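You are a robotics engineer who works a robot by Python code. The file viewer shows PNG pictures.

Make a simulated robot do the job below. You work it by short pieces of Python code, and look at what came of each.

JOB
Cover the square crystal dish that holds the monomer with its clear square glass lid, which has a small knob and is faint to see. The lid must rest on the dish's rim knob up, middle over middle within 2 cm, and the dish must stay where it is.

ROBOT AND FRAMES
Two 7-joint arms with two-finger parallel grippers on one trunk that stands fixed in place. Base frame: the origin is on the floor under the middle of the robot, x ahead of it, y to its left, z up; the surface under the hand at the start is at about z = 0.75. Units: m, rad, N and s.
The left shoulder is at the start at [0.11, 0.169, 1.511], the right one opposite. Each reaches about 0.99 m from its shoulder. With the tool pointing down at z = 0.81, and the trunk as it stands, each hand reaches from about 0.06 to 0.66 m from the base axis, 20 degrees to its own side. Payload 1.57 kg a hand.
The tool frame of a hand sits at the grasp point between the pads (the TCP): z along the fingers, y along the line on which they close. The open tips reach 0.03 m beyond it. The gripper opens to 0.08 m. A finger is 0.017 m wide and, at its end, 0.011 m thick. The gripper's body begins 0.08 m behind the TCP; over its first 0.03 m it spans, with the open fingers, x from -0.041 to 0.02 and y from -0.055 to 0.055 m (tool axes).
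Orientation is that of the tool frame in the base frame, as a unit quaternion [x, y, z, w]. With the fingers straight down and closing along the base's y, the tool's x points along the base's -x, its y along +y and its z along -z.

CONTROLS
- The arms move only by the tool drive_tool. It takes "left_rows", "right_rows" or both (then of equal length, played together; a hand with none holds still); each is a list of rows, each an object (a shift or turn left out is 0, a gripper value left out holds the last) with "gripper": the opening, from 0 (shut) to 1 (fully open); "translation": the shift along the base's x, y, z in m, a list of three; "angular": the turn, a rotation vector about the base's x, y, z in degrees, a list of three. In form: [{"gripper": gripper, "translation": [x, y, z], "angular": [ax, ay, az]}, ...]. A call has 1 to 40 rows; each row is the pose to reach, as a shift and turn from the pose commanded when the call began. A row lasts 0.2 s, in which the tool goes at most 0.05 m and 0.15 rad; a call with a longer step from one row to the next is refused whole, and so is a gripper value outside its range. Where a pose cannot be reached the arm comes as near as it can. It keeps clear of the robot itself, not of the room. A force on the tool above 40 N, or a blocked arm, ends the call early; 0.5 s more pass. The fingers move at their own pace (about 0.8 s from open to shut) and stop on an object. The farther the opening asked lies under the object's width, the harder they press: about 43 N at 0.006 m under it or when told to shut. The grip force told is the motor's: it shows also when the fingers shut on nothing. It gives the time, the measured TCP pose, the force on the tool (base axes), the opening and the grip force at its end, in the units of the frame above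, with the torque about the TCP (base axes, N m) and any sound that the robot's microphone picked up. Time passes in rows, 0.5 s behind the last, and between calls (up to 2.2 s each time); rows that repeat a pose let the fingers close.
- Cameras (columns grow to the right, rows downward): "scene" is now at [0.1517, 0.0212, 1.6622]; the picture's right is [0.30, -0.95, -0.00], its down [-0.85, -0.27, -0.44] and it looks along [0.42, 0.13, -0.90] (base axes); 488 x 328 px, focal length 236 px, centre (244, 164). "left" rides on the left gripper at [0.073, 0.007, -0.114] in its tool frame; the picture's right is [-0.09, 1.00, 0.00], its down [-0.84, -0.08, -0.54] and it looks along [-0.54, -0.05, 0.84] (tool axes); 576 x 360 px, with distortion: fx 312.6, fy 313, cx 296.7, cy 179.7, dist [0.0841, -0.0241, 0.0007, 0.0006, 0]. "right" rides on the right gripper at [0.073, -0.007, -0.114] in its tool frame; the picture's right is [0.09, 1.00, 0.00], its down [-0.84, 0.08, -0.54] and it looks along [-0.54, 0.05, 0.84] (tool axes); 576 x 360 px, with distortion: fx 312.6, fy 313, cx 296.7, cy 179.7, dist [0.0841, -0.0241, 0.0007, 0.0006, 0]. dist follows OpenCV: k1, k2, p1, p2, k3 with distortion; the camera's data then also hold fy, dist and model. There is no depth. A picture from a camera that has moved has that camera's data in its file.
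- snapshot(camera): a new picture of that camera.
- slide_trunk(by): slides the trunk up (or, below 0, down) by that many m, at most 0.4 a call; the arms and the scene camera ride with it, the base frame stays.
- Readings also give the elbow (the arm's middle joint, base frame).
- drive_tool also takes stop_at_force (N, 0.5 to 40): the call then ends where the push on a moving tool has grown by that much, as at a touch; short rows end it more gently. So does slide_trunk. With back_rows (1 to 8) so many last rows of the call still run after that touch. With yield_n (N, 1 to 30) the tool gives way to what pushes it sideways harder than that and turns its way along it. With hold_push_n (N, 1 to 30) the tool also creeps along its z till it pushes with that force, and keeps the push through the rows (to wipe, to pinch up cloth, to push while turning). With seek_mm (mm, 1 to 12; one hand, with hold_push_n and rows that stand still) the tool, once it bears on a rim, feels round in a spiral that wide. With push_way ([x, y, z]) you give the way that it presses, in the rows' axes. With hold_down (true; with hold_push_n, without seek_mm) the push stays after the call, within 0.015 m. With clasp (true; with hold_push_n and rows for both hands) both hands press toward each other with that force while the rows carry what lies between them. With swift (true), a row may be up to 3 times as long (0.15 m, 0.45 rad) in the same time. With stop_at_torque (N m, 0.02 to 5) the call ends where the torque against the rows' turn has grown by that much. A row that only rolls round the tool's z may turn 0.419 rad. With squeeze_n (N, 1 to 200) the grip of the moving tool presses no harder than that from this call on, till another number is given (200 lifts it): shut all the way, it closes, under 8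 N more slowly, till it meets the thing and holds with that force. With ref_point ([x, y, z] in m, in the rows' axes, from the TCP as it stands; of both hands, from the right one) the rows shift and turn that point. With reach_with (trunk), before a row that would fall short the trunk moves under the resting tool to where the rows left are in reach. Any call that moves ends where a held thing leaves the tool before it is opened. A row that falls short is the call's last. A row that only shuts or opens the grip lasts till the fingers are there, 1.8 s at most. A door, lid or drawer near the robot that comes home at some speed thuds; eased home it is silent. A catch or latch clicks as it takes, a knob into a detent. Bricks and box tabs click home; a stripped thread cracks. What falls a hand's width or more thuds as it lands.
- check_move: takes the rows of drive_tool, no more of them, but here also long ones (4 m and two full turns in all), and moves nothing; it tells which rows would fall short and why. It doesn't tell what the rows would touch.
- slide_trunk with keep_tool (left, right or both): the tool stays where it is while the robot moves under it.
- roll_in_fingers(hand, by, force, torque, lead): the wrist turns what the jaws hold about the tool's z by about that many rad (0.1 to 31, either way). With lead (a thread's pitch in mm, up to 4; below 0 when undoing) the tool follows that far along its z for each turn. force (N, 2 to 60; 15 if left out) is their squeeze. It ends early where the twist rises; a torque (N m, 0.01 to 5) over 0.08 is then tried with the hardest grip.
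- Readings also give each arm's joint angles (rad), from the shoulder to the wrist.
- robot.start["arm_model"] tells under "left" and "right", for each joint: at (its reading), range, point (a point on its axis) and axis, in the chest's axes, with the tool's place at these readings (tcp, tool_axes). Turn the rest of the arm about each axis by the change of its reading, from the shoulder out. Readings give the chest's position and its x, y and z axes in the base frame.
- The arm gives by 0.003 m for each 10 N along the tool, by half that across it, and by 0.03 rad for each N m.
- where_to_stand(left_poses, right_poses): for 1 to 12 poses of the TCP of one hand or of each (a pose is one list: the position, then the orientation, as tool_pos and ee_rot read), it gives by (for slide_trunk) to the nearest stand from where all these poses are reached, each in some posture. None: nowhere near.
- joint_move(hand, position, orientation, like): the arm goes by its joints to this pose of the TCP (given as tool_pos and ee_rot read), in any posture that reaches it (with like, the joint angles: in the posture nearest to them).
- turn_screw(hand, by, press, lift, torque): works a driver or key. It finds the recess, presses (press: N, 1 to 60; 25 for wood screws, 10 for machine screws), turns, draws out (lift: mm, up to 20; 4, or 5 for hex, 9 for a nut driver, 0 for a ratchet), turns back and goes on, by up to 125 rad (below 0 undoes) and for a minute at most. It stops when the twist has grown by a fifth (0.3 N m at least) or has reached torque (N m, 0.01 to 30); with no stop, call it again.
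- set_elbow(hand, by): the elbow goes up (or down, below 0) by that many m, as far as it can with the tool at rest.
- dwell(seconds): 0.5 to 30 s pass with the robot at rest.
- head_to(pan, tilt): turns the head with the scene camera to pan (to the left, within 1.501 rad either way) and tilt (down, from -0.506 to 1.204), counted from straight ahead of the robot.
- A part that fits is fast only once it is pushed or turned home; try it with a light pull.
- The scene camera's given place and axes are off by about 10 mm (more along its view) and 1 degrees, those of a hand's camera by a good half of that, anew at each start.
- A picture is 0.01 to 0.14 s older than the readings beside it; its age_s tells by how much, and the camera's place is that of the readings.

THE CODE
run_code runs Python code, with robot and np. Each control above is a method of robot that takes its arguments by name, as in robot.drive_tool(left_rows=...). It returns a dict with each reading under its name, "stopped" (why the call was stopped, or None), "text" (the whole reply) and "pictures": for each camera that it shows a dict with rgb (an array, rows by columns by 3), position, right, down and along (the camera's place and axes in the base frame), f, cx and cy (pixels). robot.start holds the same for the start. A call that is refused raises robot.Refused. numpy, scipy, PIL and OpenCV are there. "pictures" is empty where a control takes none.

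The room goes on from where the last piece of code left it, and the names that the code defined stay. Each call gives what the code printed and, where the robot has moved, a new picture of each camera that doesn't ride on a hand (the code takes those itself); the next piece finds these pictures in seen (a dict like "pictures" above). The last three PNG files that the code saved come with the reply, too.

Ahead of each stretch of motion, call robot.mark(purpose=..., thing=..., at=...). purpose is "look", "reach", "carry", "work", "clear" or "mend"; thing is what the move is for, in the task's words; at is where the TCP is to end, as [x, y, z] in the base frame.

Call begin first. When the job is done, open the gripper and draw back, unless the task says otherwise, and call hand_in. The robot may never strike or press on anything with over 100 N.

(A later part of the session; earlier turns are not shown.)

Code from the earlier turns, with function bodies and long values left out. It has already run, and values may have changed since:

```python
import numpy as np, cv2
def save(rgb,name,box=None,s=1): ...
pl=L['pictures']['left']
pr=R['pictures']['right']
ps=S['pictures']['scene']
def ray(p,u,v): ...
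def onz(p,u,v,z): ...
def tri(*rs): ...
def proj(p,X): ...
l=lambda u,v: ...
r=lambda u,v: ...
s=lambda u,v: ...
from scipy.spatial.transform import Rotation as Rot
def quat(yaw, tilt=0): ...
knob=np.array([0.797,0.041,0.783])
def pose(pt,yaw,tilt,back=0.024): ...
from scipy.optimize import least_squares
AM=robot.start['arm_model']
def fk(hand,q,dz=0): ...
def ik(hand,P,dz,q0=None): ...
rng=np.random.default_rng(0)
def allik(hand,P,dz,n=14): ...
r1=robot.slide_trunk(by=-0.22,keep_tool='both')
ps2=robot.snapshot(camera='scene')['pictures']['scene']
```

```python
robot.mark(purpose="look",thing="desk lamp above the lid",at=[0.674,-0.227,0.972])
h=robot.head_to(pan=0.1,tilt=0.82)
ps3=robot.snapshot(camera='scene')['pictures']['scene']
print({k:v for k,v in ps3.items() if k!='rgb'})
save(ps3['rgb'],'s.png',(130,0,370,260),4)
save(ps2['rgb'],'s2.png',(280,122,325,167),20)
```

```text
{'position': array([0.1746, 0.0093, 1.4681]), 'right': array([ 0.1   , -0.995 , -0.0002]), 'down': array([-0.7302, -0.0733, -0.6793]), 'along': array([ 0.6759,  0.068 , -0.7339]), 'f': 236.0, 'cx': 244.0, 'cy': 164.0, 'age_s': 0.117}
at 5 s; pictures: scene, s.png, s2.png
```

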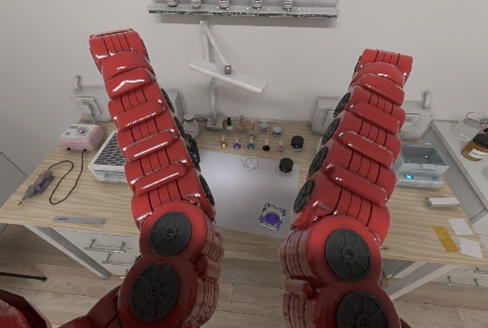

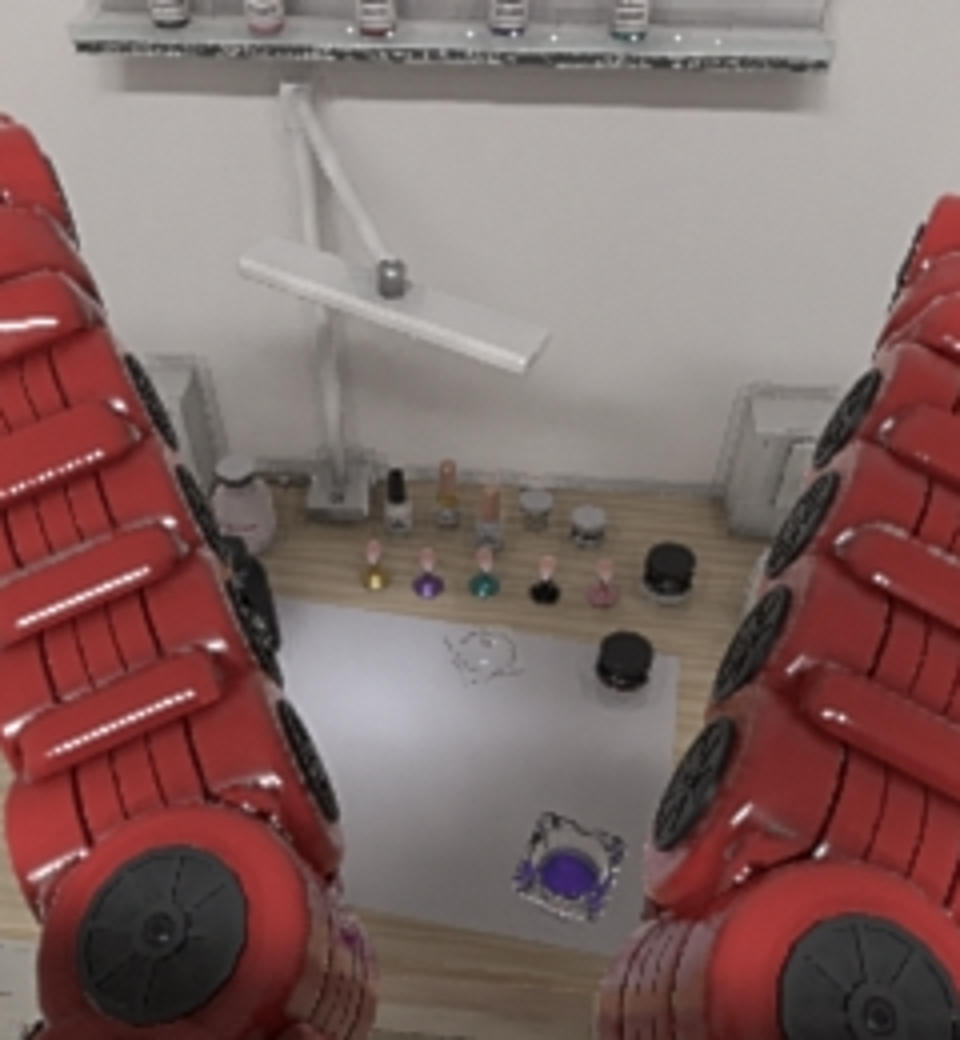

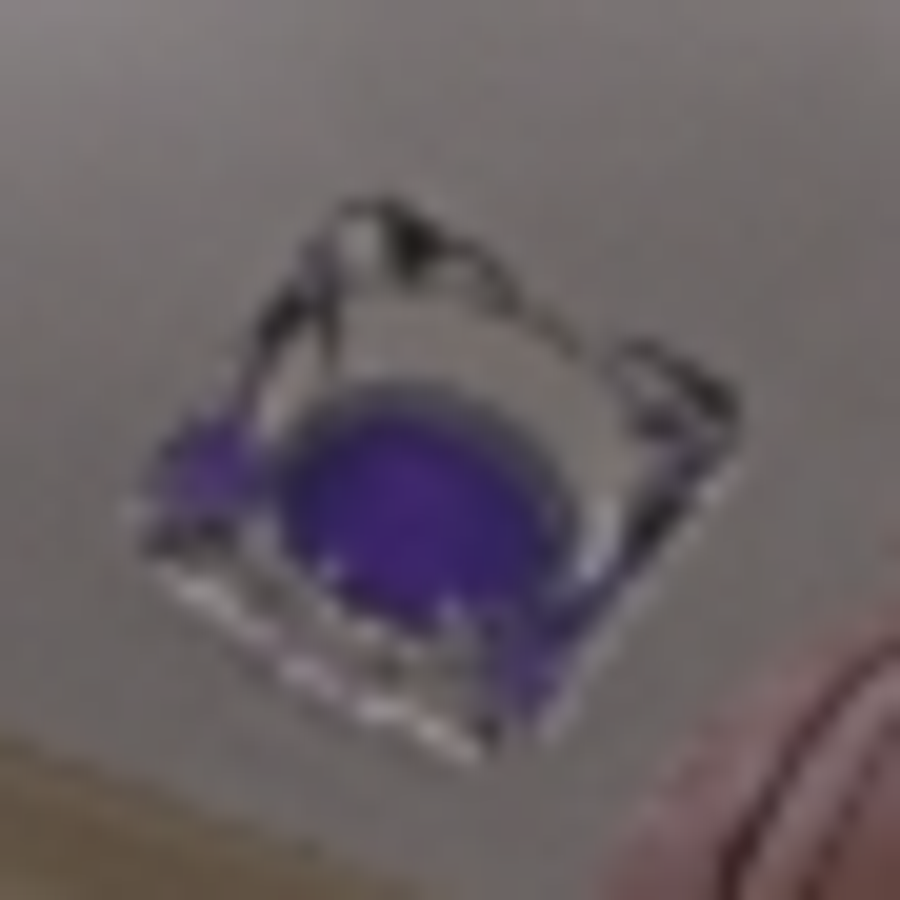

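```python
f1=lambda u,v:(150+u/5-.5,v/5-.5); f2=lambda u,v:(160+u/5-.5,v/5-.5); f3=lambda u,v:(130+u/4-.5,v/4-.5); fh=lambda u,v:(u/2-.5,v/2-.5)
views={'s1':(ps,'s'),'s2':(ps2,'s'),'s3':(ps3,'s'),'l':(pl,'l'),'r':(pr,'r')}
obs={
'gold':{'s1':f1(557,503),'s2':f2(523,318),'s3':f3(375,579),'l':fh(443,478),'r':fh(1128,508)},
'purple':{'s1':f1(614,521),'s2':f2(593,340),'s3':f3(428,587),'r':fh(1048,494)},
'pink':{'s1':f1(806,566),'s2':f2(826,393),'s3':f3(602,597),'l':fh(128,497),'r':fh(782,475)},
'mat':{'s1':f1(870,657),'s2':f2(910,490),'s3':f3(679,657),'r':fh(692,371)},
'A':{'l':l(118,415),'r':r(138,335),'s1':s(310,280),'s3':f3(522,673)},
'B':{'l':l(565,180),'r':r(895,150),'s1':s(140,297),'s3':f3(470,684),'s2':f2(620,486)},
'knob':{'l':l(450,650),'r':r(650,660)},
'lampNR':{'s1':f1(753,390),'s3':f3(525,372)},
'lampFR':{'s1':f1(793,341),'s3':f3(551,333)},
'lampNL':{'s1':f1(473,205),'s3':f3(238,265)},
'jar':{'s1':f1(893,541),'s2':f2(938,350),'s3':f3(670,562),'r':fh(686,528)},
'dishFL':{'s1':s(265,675),'s2':(280+365/20-.5,122+190/20-.5),'s3':f3(546,812)},
'dishFR':{'s1':s(447,775),'s2':(280+750/20-.5,122+400/20-.5),'s3':f3(629,838)},
}
def corr(p,c):
    q=dict(p); B=np.array([p['right'],p['down'],p['along']]).T
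    B2=B@Rot.from_rotvec(c[:3]).as_matrix()
    q['right'],q['down'],q['along']=B2.T; q['position']=np.array(p['position'])+B@c[3:]
    return q
def bundle(obs,views,extra=None):
    names=list(obs); X0=[tri(*[ray(views[v][0],*uv) for v,uv in obs[n].items()])[0] for n in names]
    def unpack(x): return {'s':x[:6],'l':x[6:12],'r':x[12:18]},dict(zip(names,x[18:].reshape(-1,3)))
    def f(x):
        C,X=unpack(x); res=[]
        for k,sc in (('s',1),('l',.6),('r',.6)):
            res+=list(C[k][:3]/(0.012*sc))+list(C[k][3:]/(0.007*sc))
        V={v:corr(p,C[k]) for v,(p,k) in views.items()}
        for n in names:
            for v,uv in obs[n].items(): res+=list((proj(V[v],X[n])-uv)/0.5)
        if extra: res+=extra(X)
        return np.array(res)
    so=least_squares(f,np.r_[np.zeros(18),np.ravel(X0)],loss='soft_l1')
    return (*unpack(so.x),so)
C,X,so=bundle(obs,views,lambda X:[(X['gold'][2]-X['pink'][2])/.001,(X['purple'][2]-X['pink'][2])/.001,(X['A'][2]-X['B'][2])/.001,(X['mat'][2]+.003-X['A'][2])/.002,(X['dishFL'][2]-X['dishFR'][2])/.001])
print(C); print(so.cost)
for k,v in X.items(): print(k,v)
P2=corr(ps2,C['s'])
g=lambda u,v:(280+u/20-.5,122+v/20-.5)
for z in (0.78,0.79,0.80): print(z,onz(P2,*g(365,190),z),onz(P2,*g(750,400),z))
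print(onz(P2,*g(125,545),X['mat'][2]),onz(P2,*g(500,775),X['mat'][2]))
```

```text
{'s': array([-0.0206,  0.0037,  0.0101, -0.0013,  0.0036, -0.0007]), 'l': array([ 0.0006,  0.0001, -0.0035, -0.0007, -0.0003, -0.0002]), 'r': array([-0.0028,  0.001 ,  0.0021,  0.0006,  0.0012,  0.0008])}
12.779137537919821
gold [0.8997 0.1679 0.7621]
purple [0.8927 0.1098 0.7621]
pink [ 0.8936 -0.0737  0.7623]
mat [ 0.8146 -0.1498  0.761 ]
A [ 0.7801 -0.0018  0.7652]
B [0.7546 0.0581 0.7654]
knob [0.7974 0.0408 0.7906]
lampNR [0.6862 0.0174 1.1509]
lampFR [0.7266 0.0027 1.1548]
lampNL [0.7554 0.2079 1.1771]
jar [ 0.9141 -0.1419  0.7984]
dishFL [ 0.5988 -0.0209  0.7979]
dishFR [ 0.5793 -0.0874  0.7979]
0.78 [ 0.6118 -0.0221  0.78  ] [ 0.5903 -0.09    0.78  ]
0.79 [ 0.6048 -0.0215  0.79  ] [ 0.5836 -0.0883  0.79  ]
0.8 [ 0.5978 -0.0208  0.8   ] [ 0.5769 -0.0866  0.8   ]
[0.5455 0.0006 0.761 ] [ 0.5219 -0.0663  0.761 ]
at 5 s; pictures: none, as the robot has not moved
```

```python
cur=r1
def curpose(): return np.array(cur['right_tool_pos']),Rot.from_quat(cur['right_ee_rot'])
def rows_to(p1,R1,n,g=None,p0=None,R0=None,via=None,g0=None):
    if p0 is None: p0,R0=curpose()
    rv=(R1*R0.inv()).as_rotvec(degrees=True); rows=[]
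    for i in range(1,n+1):
        t=i/n; a=0.5*(t*t*(3-2*t))+0.5*t
        p=p0+(np.array(p1)-p0)*a if via is None else (1-a)**2*p0+2*a*(1-a)*np.array(via)+a*a*np.array(p1)
        row={'translation':[float(x) for x in p-p0],'angular':[float(x) for x in rv*a]}
        if g is not None: row['gripper']=float(g if g0 is None else g0+(g-g0)*a)
        rows.append(row)
    return rows
TILT=30; YAW=23
Rg=quat(YAW,TILT)
pre=np.array([0.752,0.022,0.843])
rows=rows_to(pre,Rg,11,g=0.5,g0=1.0)
print(robot.check_move(right_rows=rows)['text'])
p0,R0=curpose()
grasp=np.array([0.7974,0.0408,0.785])-0.024*Rg.apply([0,0,1]); print(grasp)
rows2=rows+[{'translation':[float(x) for x in grasp-p0],'angular':rows[-1]['angular']}]
print(robot.check_move(right_rows=rows2)['text'])
```

```text
every row is in reach
[0.7864 0.0361 0.8058]
every row is in reach
at 5 s; pictures: scene
```

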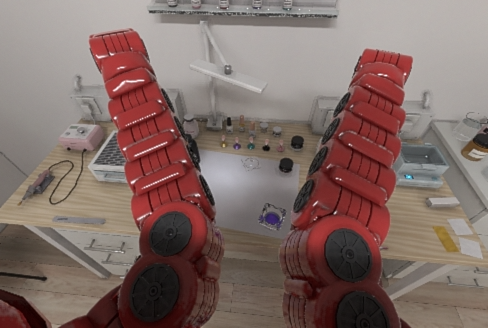

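```python
robot.mark(purpose="reach",thing="glass lid's knob",at=[float(x) for x in grasp])
cur=robot.drive_tool(right_rows=rows)
print(cur['text'])
pr2=robot.snapshot(camera='right')['pictures']['right']
print({k:v for k,v in pr2.items() if k!='rgb'})
save(pr2['rgb'],'r.png',s=2)
print([proj(pr2,X[k]) for k in ('A','B','knob')])
```

```text
t: 9.5
left_tool_pos: [0.6404, 0.3124, 1.0112]
left_ee_rot: [0.002, 1.0, 0.0, -0.001]
left_wrist_force: [0.5, -0.6, 0.0]
left_wrist_torque: [0.01, -0.02, -0.03]
left_width: 0.0797
left_grip_force: 0.1
left_joint angles: [-0.515, 0.646, 0.48, 0.084, -0.346, -0.696, -0.592]
left_elbow: [0.4795, 0.207, 1.2279]
right_tool_pos: [0.751, 0.0221, 0.8441]
right_ee_rot: [-0.192, 0.946, 0.051, 0.255]
right_wrist_force: [0.0, 0.4, -0.2]
right_wrist_torque: [0.03, -0.01, 0.02]
right_width: 0.0399
right_grip_force: 0.0
right_joint angles: [-1.131, 0.609, 0.611, -0.086, 0.024, -0.286, -0.553]
right_elbow: [0.4495, -0.03, 1.1277]
right joints allow a turn about the tool's z of: [3.491, -2.443]
trunk travel left (down, up): [-0.576, 0.314]
chest position: [0.0049, 0.001, 1.1755]
chest axes: [[1.0, 0.0, -0.0034], [0.0, 1.0, -0.0007], [0.0034, 0.0007, 1.0]]
head pan, tilt: [0.099, 0.82]
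{'position': array([ 0.6419, -0.0307,  0.9066]), 'right': array([-0.4608,  0.8863, -0.0469]), 'down': array([0.3847, 0.2471, 0.8893]), 'along': array([ 0.7998,  0.3918, -0.4548]), 'f': 312.6, 'cx': 296.7, 'cy': 179.7, 'fy': 313.0, 'dist': array([ 0.0841, -0.0241,  0.0007,  0.0006,  0.    ]), 'model': 'radial', 'age_s': 0.129}
[array([243.3705,  68.4733]), array([352.4642,  78.9474]), array([292.3998, 140.5488])]
at 10 s; pictures: scene, r.png
```

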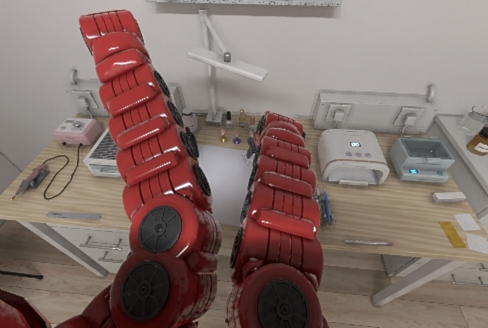

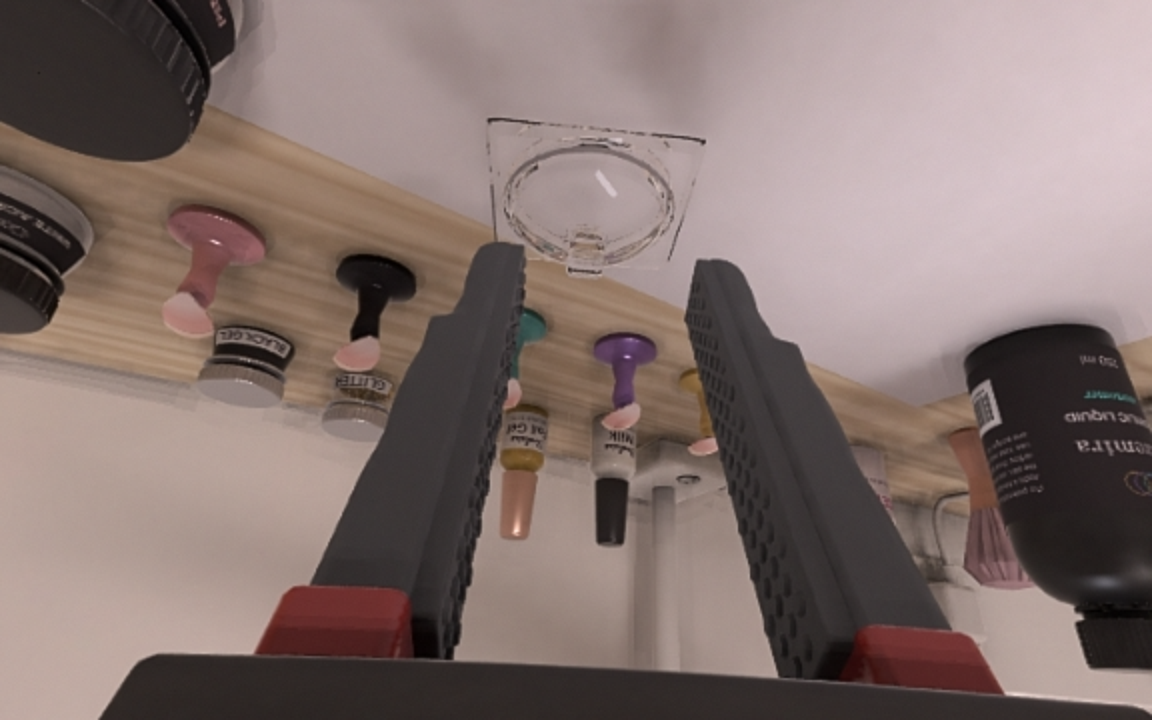

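```python
save(pr2['rgb'],'r.png',(235,50,365,150),9)
save(pr2['rgb'],'r2.png',(273,105,313,145),24)
```

```text
at 10 s; pictures: r.png, r2.png
```

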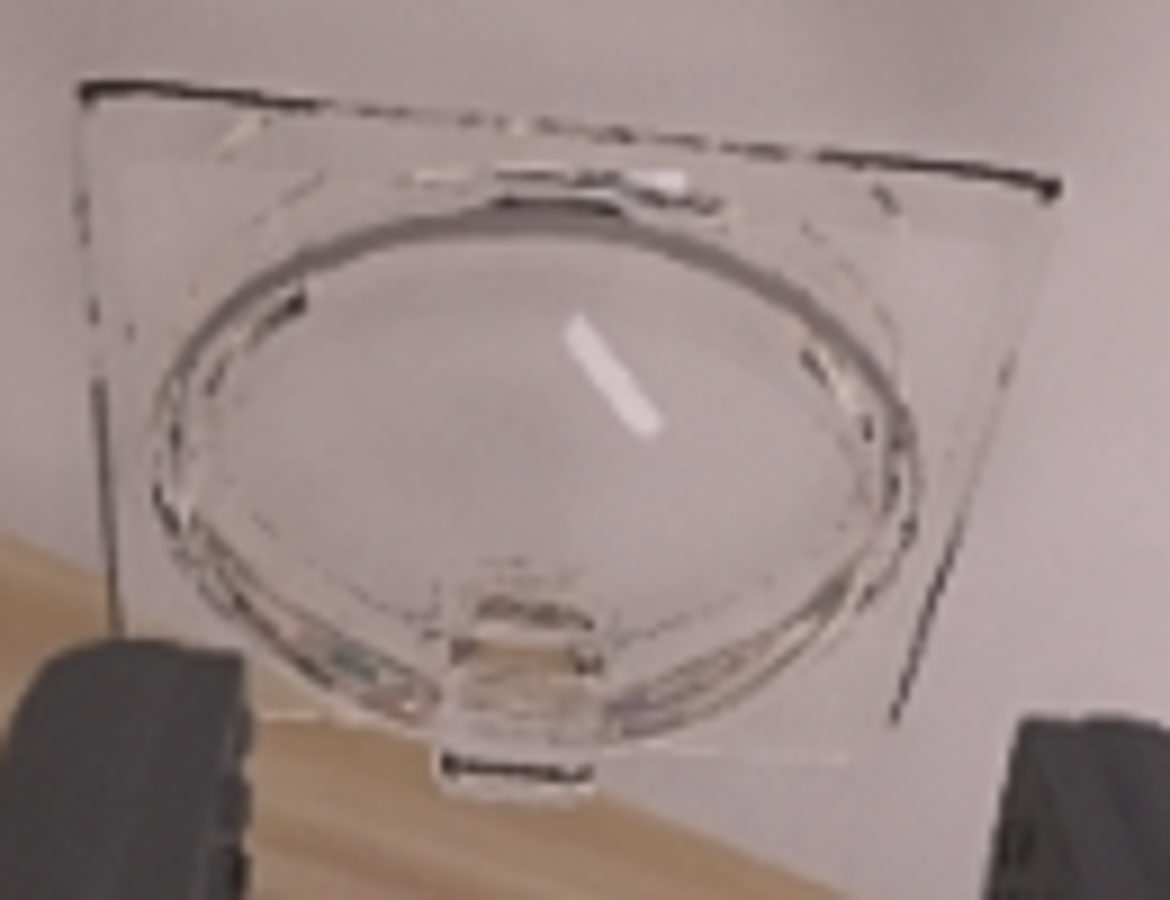

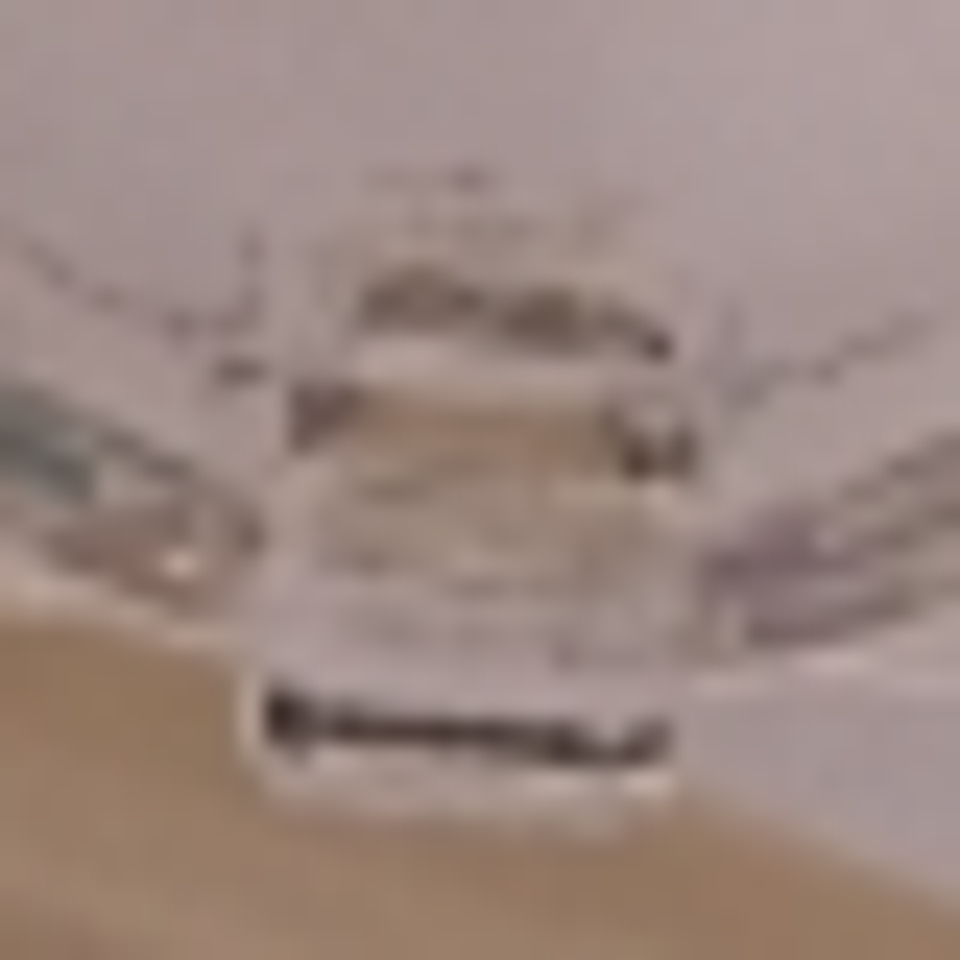

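```python
k9=lambda u,v:(235+u/9-.5,50+v/9-.5); k24=lambda u,v:(273+u/24-.5,105+v/24-.5)
views['r2']=(pr2,'r')
obs['A']['r2']=k9(80,86); obs['B']['r2']=k9(1062,184); obs['knob']['r2']=k24(470,690)
obs['pink']['r2']=fh(216,236); obs['purple']['r2']=fh(625,350)
obs['black']={'s1':f1(742,549),'s2':f2(750,373),'s3':f3(544,594),'r2':fh(376,278)}
ex=lambda X:[(X['gold'][2]-X['pink'][2])/.001,(X['purple'][2]-X['pink'][2])/.001,(X['black'][2]-X['pink'][2])/.001,(X['A'][2]-X['B'][2])/.001,(X['mat'][2]+.002-X['A'][2])/.002,(X['dishFL'][2]-X['dishFR'][2])/.001]
C,X,so=bundle(obs,views,ex)
print(C); print(so.cost)
for k,v in X.items(): print(k,v,{vv:(proj(corr(views[vv][0],C[views[vv][1]]),v)-uv).round(1) for vv,uv in obs[k].items()})
PR=corr(pr2,C['r'])
print('raw tri A',tri(ray(pr,*obs['A']['r']),ray(pr2,*obs['A']['r2'])),'B',tri(ray(pr,*obs['B']['r']),ray(pr2,*obs['B']['r2'])),'knob',tri(ray(pr,*obs['knob']['r']),ray(pr2,*obs['knob']['r2'])))
e=X['B']-X['A']; side=np.linalg.norm(e); e/=side; nrm=np.array([e[1],-e[0],0]); ctr=(X['A']+X['B'])/2+nrm*side/2
print('side',side,'yaw',np.degrees(np.arctan2(nrm[1],nrm[0])),'ctr',ctr)
def onplane(p,uv,pt,n):
    o,d=ray(p,*uv); return o+d*((pt-o)@n)/(d@n)
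for name,uv,off in [('far top L',k24(250,800),.0055),('far top R',k24(680,830),.0055),('near bottom',k24(480,185),-.0055),('near 2',k24(480,380),-.0055),('near top',k24(480,600),-.0055)]:
    print(name,onplane(PR,uv,ctr+off*nrm,nrm))
p0,R0=curpose()
for y in (-.02,.02):
  for x in (0.0085,0,-0.0085): print(y,x,proj(pr2,p0+R0.apply([x,y,0.03])),proj(PR,p0+R0.apply([x,y,0.03])))
print('seen tips',k9(243,655),k9(1020,720))
```

```text
{'s': array([-0.0201,  0.0042,  0.008 , -0.0011,  0.0053,  0.0004]), 'l': array([ 0.0024,  0.0028, -0.0049,  0.0005,  0.0004,  0.0019]), 'r': array([-0.0031, -0.0013, -0.0013, -0.0011,  0.0021,  0.0034])}
20.547607328827464
gold [0.9042 0.169  0.7563] {'s1': array([-0.2, -0.4]), 's2': array([0.2, 0.2]), 's3': array([ 0.1, -0.1]), 'l': array([ 0. , -0.2]), 'r': array([-0. ,  0.1])}
purple [0.897  0.1103 0.7559] {'s1': array([-0.2,  0. ]), 's2': array([-0. ,  0.2]), 's3': array([ 0.1, -0. ]), 'r': array([-0.3, -0.4]), 'r2': array([0.1, 1.2])}
pink [ 0.8988 -0.075   0.7562] {'s1': array([-0.3, -0.1]), 's2': array([ 0.1, -0.5]), 's3': array([-0.1, -0.2]), 'l': array([-0. , -0.1]), 'r': array([-0.7, -0.7]), 'r2': array([0.1, 0.1])}
mat [ 0.8188 -0.1515  0.7562] {'s1': array([ 0.5, -0.6]), 's2': array([0.6, 0.2]), 's3': array([-0., -0.]), 'r': array([ 0.2, -0.1])}
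A [ 0.7838 -0.0021  0.7599] {'l': array([0.2, 0.1]), 'r': array([ 0.2, -0.2]), 's1': array([-0.2,  0.1]), 's3': array([ 1.7, -0.6]), 'r2': array([-0.1, -0. ])}
B [0.758  0.0581 0.7602] {'l': array([-0.1, -0. ]), 'r': array([0. , 0.3]), 's1': array([-0.3, -0. ]), 's3': array([-1.1,  0.6]), 's2': array([-0.4, -0.5]), 'r2': array([-0.1, -0.2])}
knob [0.8014 0.0408 0.786 ] {'l': array([-0.1,  0.2]), 'r': array([0.2, 0.6]), 'r2': array([ 0. , -0.4])}
lampNR [0.6866 0.0172 1.1489] {'s1': array([0.1, 0. ]), 's3': array([-0.1,  0. ])}
lampFR [0.7271 0.0025 1.1529] {'s1': array([0.1, 0. ]), 's3': array([-0., -0.])}
lampNL [0.756  0.2082 1.1748] {'s1': array([-0.1,  0. ]), 's3': array([ 0.1, -0. ])}
jar [ 0.9194 -0.1431  0.7936] {'s1': array([ 0. , -0.1]), 's2': array([-0.2,  0.6]), 's3': array([ 0.2, -0.2]), 'r': array([0., 0.])}
dishFL [ 0.5996 -0.0217  0.7952] {'s1': array([ 0.2, -0.1]), 's2': array([0. , 0.1]), 's3': array([-0.1, -0. ])}
dishFR [ 0.5802 -0.0884  0.7952] {'s1': array([0.2, 0.1]), 's2': array([ 0.2, -0.2]), 's3': array([-0.5,  0.2])}
black [ 0.8967 -0.0153  0.7556] {'s1': array([-0.1,  0.7]), 's2': array([-0.1,  0.7]), 's3': array([0.3, 0.1]), 'r2': array([-0. ,  0.4])}
raw tri A (array([ 0.7778, -0.0027,  0.7622]), [np.float64(0.001263950575553233), np.float64(0.0012639505755532479)]) B (array([0.7509, 0.0555, 0.7645]), [np.float64(0.0011537593026115158), np.float64(0.0011537593026115251)]) knob (array([0.795 , 0.0397, 0.788 ]), [np.float64(0.0010836419222028059), np.float64(0.0010836419222026816)])
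side 0.06550089391263395 yaw 23.193304951424256 ctr [0.801  0.0409 0.7601]
far top L [0.8085 0.0375 0.787 ]
far top R [0.8037 0.0486 0.7868]
near bottom [0.7964 0.0378 0.7737]
near 2 [0.7962 0.0382 0.7803]
near top [0.7961 0.0385 0.7875]
-0.02 0.0085 [257.1007 128.4087] [258.9634 121.8836]
-0.02 0 [256.7564 143.8124] [258.5591 137.8153]
-0.02 -0.0085 [256.4185 158.3236] [258.1652 152.7926]
0.02 0.0085 [336.6676 135.1443] [340.3602 128.9263]
0.02 0 [333.9999 150.1603] [337.5011 144.4522]
0.02 -0.0085 [331.497  164.3176] [334.8248 159.0602]
seen tips (261.5, 122.27777777777777) (347.8333333333333, 129.5)
at 10 s; pictures: none, as the robot has not moved
```

```python
st=robot.start
tips=[('r2',np.array(cur['right_tool_pos']),Rot.from_quat(cur['right_ee_rot']),0.0399,k9(243,655),k9(1020,720)),
      ('r',np.array(st['right_tool_pos']),Rot.from_quat(st['right_ee_rot']),0.0799,fh(438,238),fh(778,267)),
      ('l',np.array(st['left_tool_pos']),Rot.from_quat(st['left_ee_rot']),0.0797,fh(413,270),fh(754,242))]
def bundle2(obs,views,extra):
    names=list(obs); X0=[tri(*[ray(views[v][0],*uv) for v,uv in obs[n].items()])[0] for n in names]
    def unpack(x): return {'s':x[:6],'l':x[6:12],'r':x[12:18]},dict(zip(names,x[21:].reshape(-1,3)))
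    def f(x):
        C,X=unpack(x); res=list(x[18:21]/0.0015)
        for k,sc in (('s',1),('l',.6),('r',.6)):
            res+=list(C[k][:3]/(0.012*sc))+list(C[k][3:]/(0.007*sc))
        V={v:corr(p,C[k]) for v,(p,k) in views.items()}
        for n in names:
            for v,uv in obs[n].items(): res+=list((proj(V[v],X[n])-uv)/0.5)
        for v,p_,R_,w,a,b in tips:
            for sg,uv in ((-1,a),(1,b)):
                res+=list((proj(V[v],p_+R_.apply([0.0075+x[18],sg*(w/2+x[19]),0.03+x[20]]))-uv)/1.0)
        return np.array(res+extra(X))
    so=least_squares(f,np.r_[np.zeros(21),np.ravel(X0)],loss='soft_l1')
    return (*unpack(so.x),so)
C,X,so=bundle2(obs,views,ex)
print(C,so.x[18:21],so.cost); print(so.fun[-18:-6].round(1))
for k,v in X.items(): print(k,v)
PR=corr(pr2,C['r'])
e=X['B']-X['A']; side=np.linalg.norm(e); e/=side; nrm=np.array([e[1],-e[0],0]); ctr=(X['A']+X['B'])/2+nrm*side/2
print('side',side,'yaw',np.degrees(np.arctan2(nrm[1],nrm[0])),'ctr',ctr)
for name,uv,off in [('far top L',k24(250,800),.006),('far top R',k24(680,830),.006),('near bottom',k24(480,185),-.006),('near 2',k24(480,380),-.006),('near top',k24(480,600),-.006)]:
    print(name,onplane(PR,uv,ctr+off*nrm,nrm))
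```

```text
{'s': array([-0.0176,  0.0058,  0.0098, -0.001 ,  0.005 ,  0.0001]), 'l': array([-0.0025, -0.0025, -0.0037,  0.0036,  0.0015,  0.0033]), 'r': array([-0.0083, -0.0011,  0.0006, -0.0042,  0.0024,  0.0039])} [ 0.0003  0.0014 -0.0004] 29.596243565965462
[ 0.7 -1.3  1.5 -1.2 -1.5  1.6 -2.7  1.5  0.4 -0.2 -0.1  0. ]
gold [0.9089 0.1683 0.7563]
purple [0.9014 0.1092 0.756 ]
pink [ 0.9029 -0.0772  0.7563]
mat [ 0.8227 -0.1538  0.7553]
A [ 0.7877 -0.0037  0.7592]
B [0.7619 0.0572 0.7595]
knob [0.8055 0.0396 0.7856]
lampNR [0.6894 0.016  1.1494]
lampFR [0.7298 0.0012 1.1535]
lampNL [0.7587 0.2073 1.1759]
jar [ 0.9242 -0.1455  0.7929]
dishFL [ 0.6034 -0.0228  0.7935]
dishFR [ 0.5837 -0.0897  0.7934]
black [ 0.9009 -0.0172  0.7558]
side 0.0661493436635595 yaw 22.957184495745107 ctr [0.8053 0.0396 0.7594]
far top L [0.8132 0.0363 0.7865]
far top R [0.8084 0.0476 0.7863]
near bottom [0.8001 0.0364 0.7737]
near 2 [0.8    0.0367 0.7803]
near top [0.7998 0.037  0.7875]
at 10 s; pictures: none, as the robot has not moved
```

```python
grasp=np.array([0.7919,0.0357,0.8065])
robot.mark(purpose="reach",thing="glass lid's knob",at=[float(x) for x in grasp])
near=grasp-0.011*Rg.apply([0,0,1])
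cmd=(pre.copy(),Rg)
rows=rows_to(near,Rg,4,g=0.36,g0=0.5,p0=cmd[0],R0=cmd[1])
print(robot.check_move(right_rows=rows)['text'])
cur=robot.drive_tool(right_rows=rows); cmd=(near,Rg)
print(near); print(cur['text'])
pr3=robot.snapshot(camera='right')['pictures']['right']; cur3=cur
save(pr3['rgb'],'r.png',(220,40,390,170),7)
save(pr3['rgb'],'r2.png',(265,100,345,160),14)
PR3=corr(pr3,C['r'])
print([proj(PR3,X[k]) for k in ('A','B','knob')])
```

```text
every row is in reach
[0.7868 0.0336 0.816 ]
t: 11.3
left_tool_pos: [0.6407, 0.3119, 1.0109]
left_ee_rot: [0.002, 1.0, 0.0, -0.001]
left_wrist_force: [-0.3, 1.3, 0.2]
left_wrist_torque: [0.04, -0.03, 0.03]
left_width: 0.0797
left_grip_force: 0.0
left_joint angles: [-0.515, 0.646, 0.48, 0.084, -0.344, -0.696, -0.59]
left_elbow: [0.4786, 0.205, 1.2275]
right_tool_pos: [0.7873, 0.0356, 0.8186]
right_ee_rot: [-0.192, 0.947, 0.052, 0.254]
right_wrist_force: [0.3, -1.0, -0.5]
right_wrist_torque: [0.01, -0.01, 0.0]
right_width: 0.0286
right_grip_force: 0.1
right_joint angles: [-0.834, 0.543, 0.391, -0.059, 0.178, -0.293, -0.436]
right_elbow: [0.4831, -0.0309, 1.0963]
right joints allow a turn about the tool's z of: [3.316, -2.793]
trunk travel left (down, up): [-0.576, 0.314]
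chest position: [0.0051, 0.001, 1.1755]
chest axes: [[1.0, -0.0001, -0.0035], [0.0001, 1.0, -0.0007], [0.0035, 0.0007, 1.0]]
head pan, tilt: [0.099, 0.82]
[array([234.6554,  33.955 ]), array([378.9277,  48.7454]), array([298.4023, 132.2257])]
at 11 s; pictures: scene, r.png, r2.png
```

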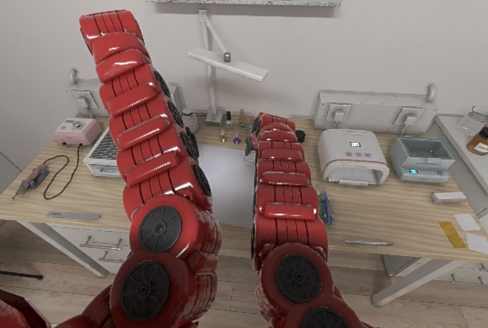

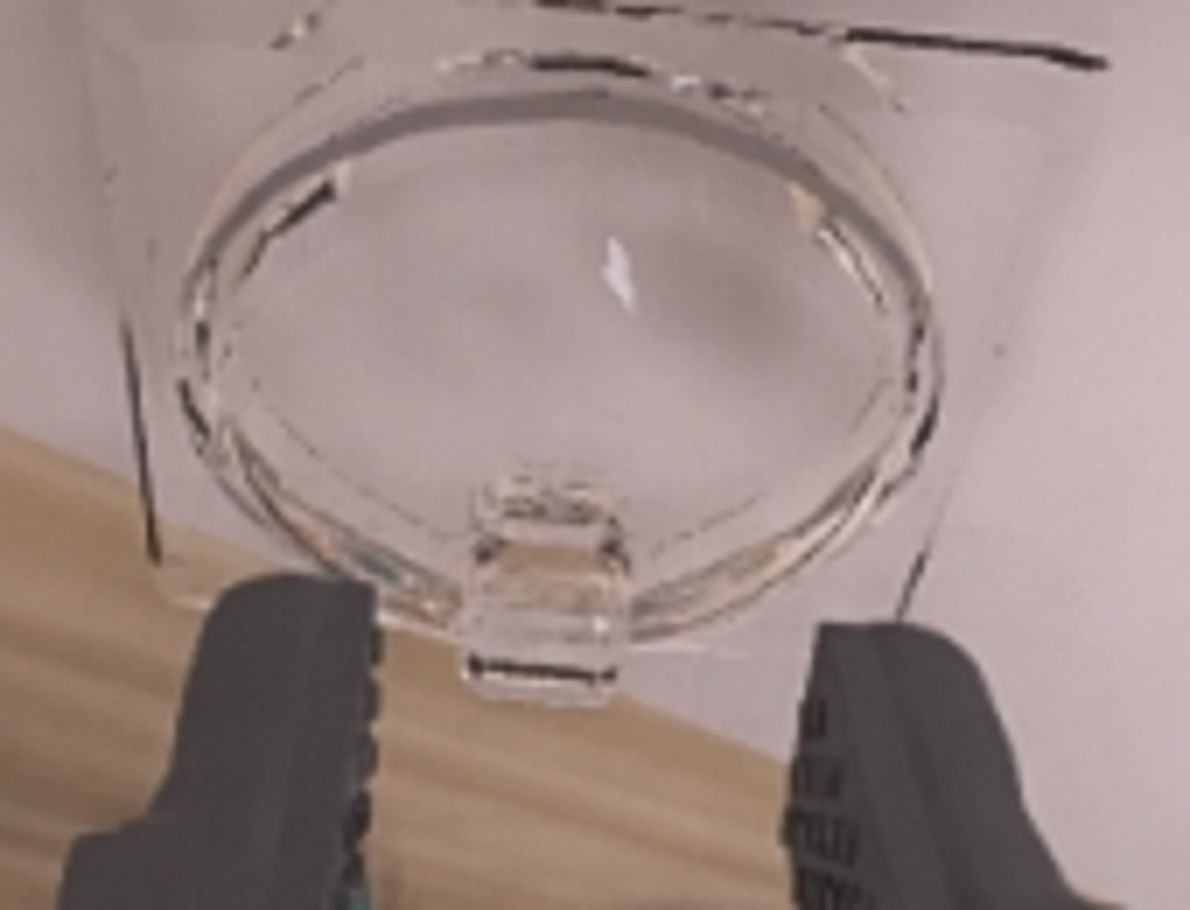

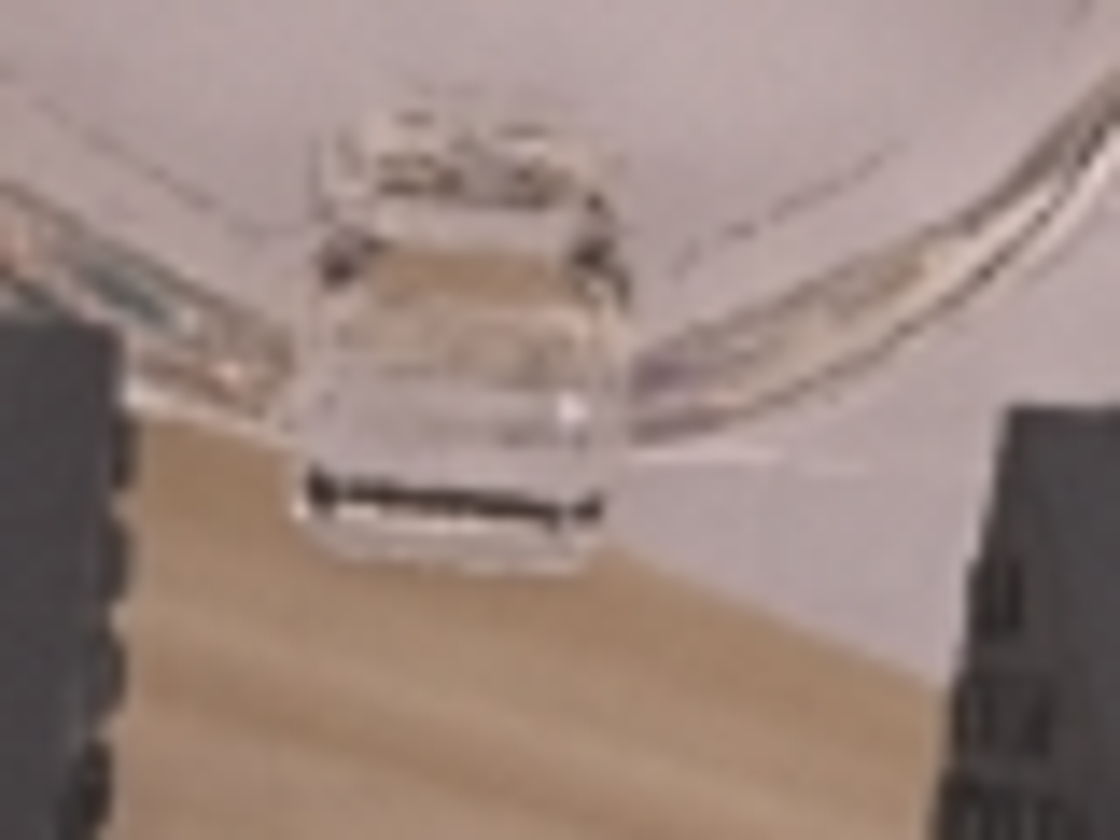

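```python
views['r3']=(pr3,'r')
k7=lambda u,v:(220+u/7-.5,40+v/7-.5); k14=lambda u,v:(265+u/14-.5,100+v/14-.5)
obs['B']['r3']=k7(1110,65)
obs['knobdark']={'r2':k24(468,733),'r3':k14(458,502)}
obs['knob']['r3']=k14(462,465)
tips.append(('r3',np.array(cur['right_tool_pos']),Rot.from_quat(cur['right_ee_rot']),0.0286,k14(122,325),k14(1005,408)))
o2={k:v for k,v in obs.items() if k!='knobdark'}
C,X,so=bundle2(o2,views,ex)
print(C,so.x[18:21],so.cost)
for k in ('A','B','knob','mat','dishFL','dishFR'): print(k,X[k])
PR3=corr(pr3,C['r']); PR=corr(pr2,C['r'])
print('knob r2-r3',tri(ray(PR,*obs['knobdark']['r2']),ray(PR3,*obs['knobdark']['r3'])))
e=X['B']-X['A']; side=np.linalg.norm(e); e/=side; nrm=np.array([e[1],-e[0],0]); ctr=(X['A']+X['B'])/2+nrm*side/2
print('side',side,'yaw',np.degrees(np.arctan2(nrm[1],nrm[0])),'ctr',ctr)
for name,uv,off in [('far top',k14(455,568),.006),('near bottom',k14(480,105),-.006),('L',k14(305,330),-.003),('R',k14(630,350),-.003)]:
    print(name,onplane(PR3,uv,ctr+off*nrm,nrm))
p0,R0=curpose()
print('knob top in tool',R0.inv().apply(X['knob']-p0))
print('tip centre',p0+R0.apply([0,0,.03]),'low corner',p0+R0.apply([.0085,0,.03]))
print(robot.snapshot(camera='right')['pictures']['right']['position'],pr3['position'])
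```

```text
{'s': array([-0.0176,  0.0058,  0.0095, -0.0011,  0.0052,  0.0001]), 'l': array([-0.0031, -0.0028, -0.0038,  0.0037,  0.001 ,  0.0036]), 'r': array([-0.0085, -0.0027, -0.0002, -0.0035,  0.0023,  0.0034])} [ 0.0006  0.0013 -0.0002] 32.1940090615639
A [ 0.7874 -0.0035  0.7591]
B [0.7616 0.0573 0.7593]
knob [0.8054 0.0397 0.7857]
mat [ 0.8226 -0.1536  0.7553]
dishFL [ 0.6033 -0.0228  0.7934]
dishFR [ 0.5836 -0.0897  0.7934]
knob r2-r3 (array([0.8225, 0.0477, 0.7743]), [np.float64(2.1859598565439122e-05), np.float64(2.185959856517706e-05)])
side 0.0660853665905791 yaw 22.966438208039275 ctr [0.805  0.0398 0.7592]
far top [0.8105 0.042  0.7866]
near bottom [0.7997 0.0367 0.7743]
L [0.8048 0.0325 0.7829]
R [0.8001 0.0436 0.7825]
knob top in tool [ 0.0006 -0.0033  0.0376]
tip centre [0.8011 0.0415 0.7926] low corner [0.7943 0.0386 0.7884]
[ 0.6788 -0.0175  0.8806] [ 0.6788 -0.0175  0.8806]
at 11 s; pictures: none, as the robot has not moved
```

```python
d=np.array([0.0058,-0.0011,-0.012])
robot.mark(purpose="reach",thing="glass lid's knob",at=[float(x) for x in p0+d])
rows=[{'translation':[float(x) for x in d*a]} for a in (0.4,0.8,1.0)]
cur=robot.drive_tool(right_rows=rows,stop_at_force=4)
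print(cur['stopped'],cur['right_tool_pos'],cur['right_ee_rot'],cur['right_wrist_force'])
pr4=robot.snapshot(camera='right')['pictures']['right']; cur4=cur
save(pr4['rgb'],'r.png',(210,20,400,180),6)
p0,R0=curpose()
print('knob top in tool',R0.inv().apply(X['knob']-p0))
print('tip centre',p0+R0.apply([0,0,.03]),'low corner',p0+R0.apply([.0085,0,.03]))
```

```text
None [0.7922, 0.0332, 0.8046] [-0.193, 0.946, 0.051, 0.254] [-0.3, -0.2, 0.1]
knob top in tool [-0.0033  0.0009  0.0237]
tip centre [0.806  0.039  0.7786] low corner [0.7993 0.0362 0.7744]
at 12 s; pictures: scene, r.png
```

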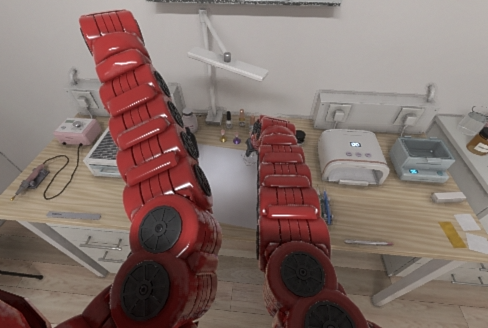

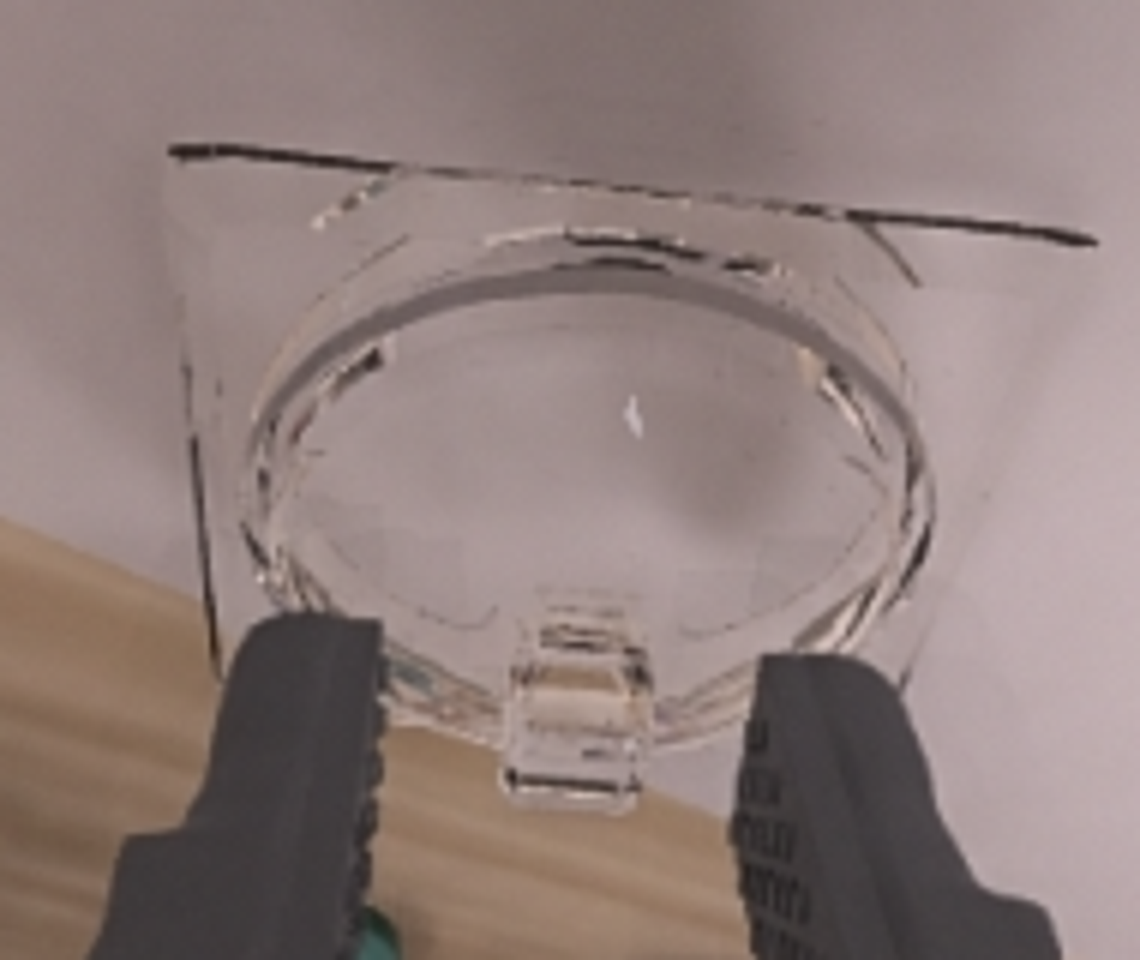

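```python
cur=robot.drive_tool(right_rows=[{'gripper':0.0}],squeeze_n=20)
print(cur['text'])
pr5=robot.snapshot(camera='right')['pictures']['right']; cur5=cur
save(pr5['rgb'],'r.png',(210,20,400,180),6)
```

```text
t: 13.9
left_tool_pos: [0.6408, 0.3119, 1.0108]
left_ee_rot: [0.002, 1.0, 0.0, -0.001]
left_wrist_force: [0.1, 0.2, 0.0]
left_mean force: [0.14, 0.22, 0.11]
left_wrist_torque: [0.01, -0.02, 0.02]
left_width: 0.0797
left_grip_force: 0.0
left_joint angles: [-0.517, 0.646, 0.48, 0.084, -0.344, -0.696, -0.592]
left_elbow: [0.4786, 0.205, 1.2275]
right_tool_pos: [0.792, 0.0335, 0.8046]
right_ee_rot: [-0.193, 0.946, 0.051, 0.254]
right_wrist_force: [-0.7, 0.1, -0.3]
right_mean force: [0.13, 0.08, 0.0]
right_wrist_torque: [0.02, -0.02, -0.03]
right_width: 0.0111
right_grip_force: 18.1
right_joint angles: [-0.77, 0.522, 0.347, -0.045, 0.208, -0.297, -0.415]
right_elbow: [0.4899, -0.0319, 1.0796]
right joints allow a turn about the tool's z of: [3.316, -2.793]
trunk travel left (down, up): [-0.576, 0.314]
chest position: [0.0053, 0.0009, 1.1754]
chest axes: [[1.0, 0.0, -0.0037], [0.0, 1.0, -0.0006], [0.0037, 0.0006, 1.0]]
head pan, tilt: [0.099, 0.82]
at 14 s; pictures: scene, r.png
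```

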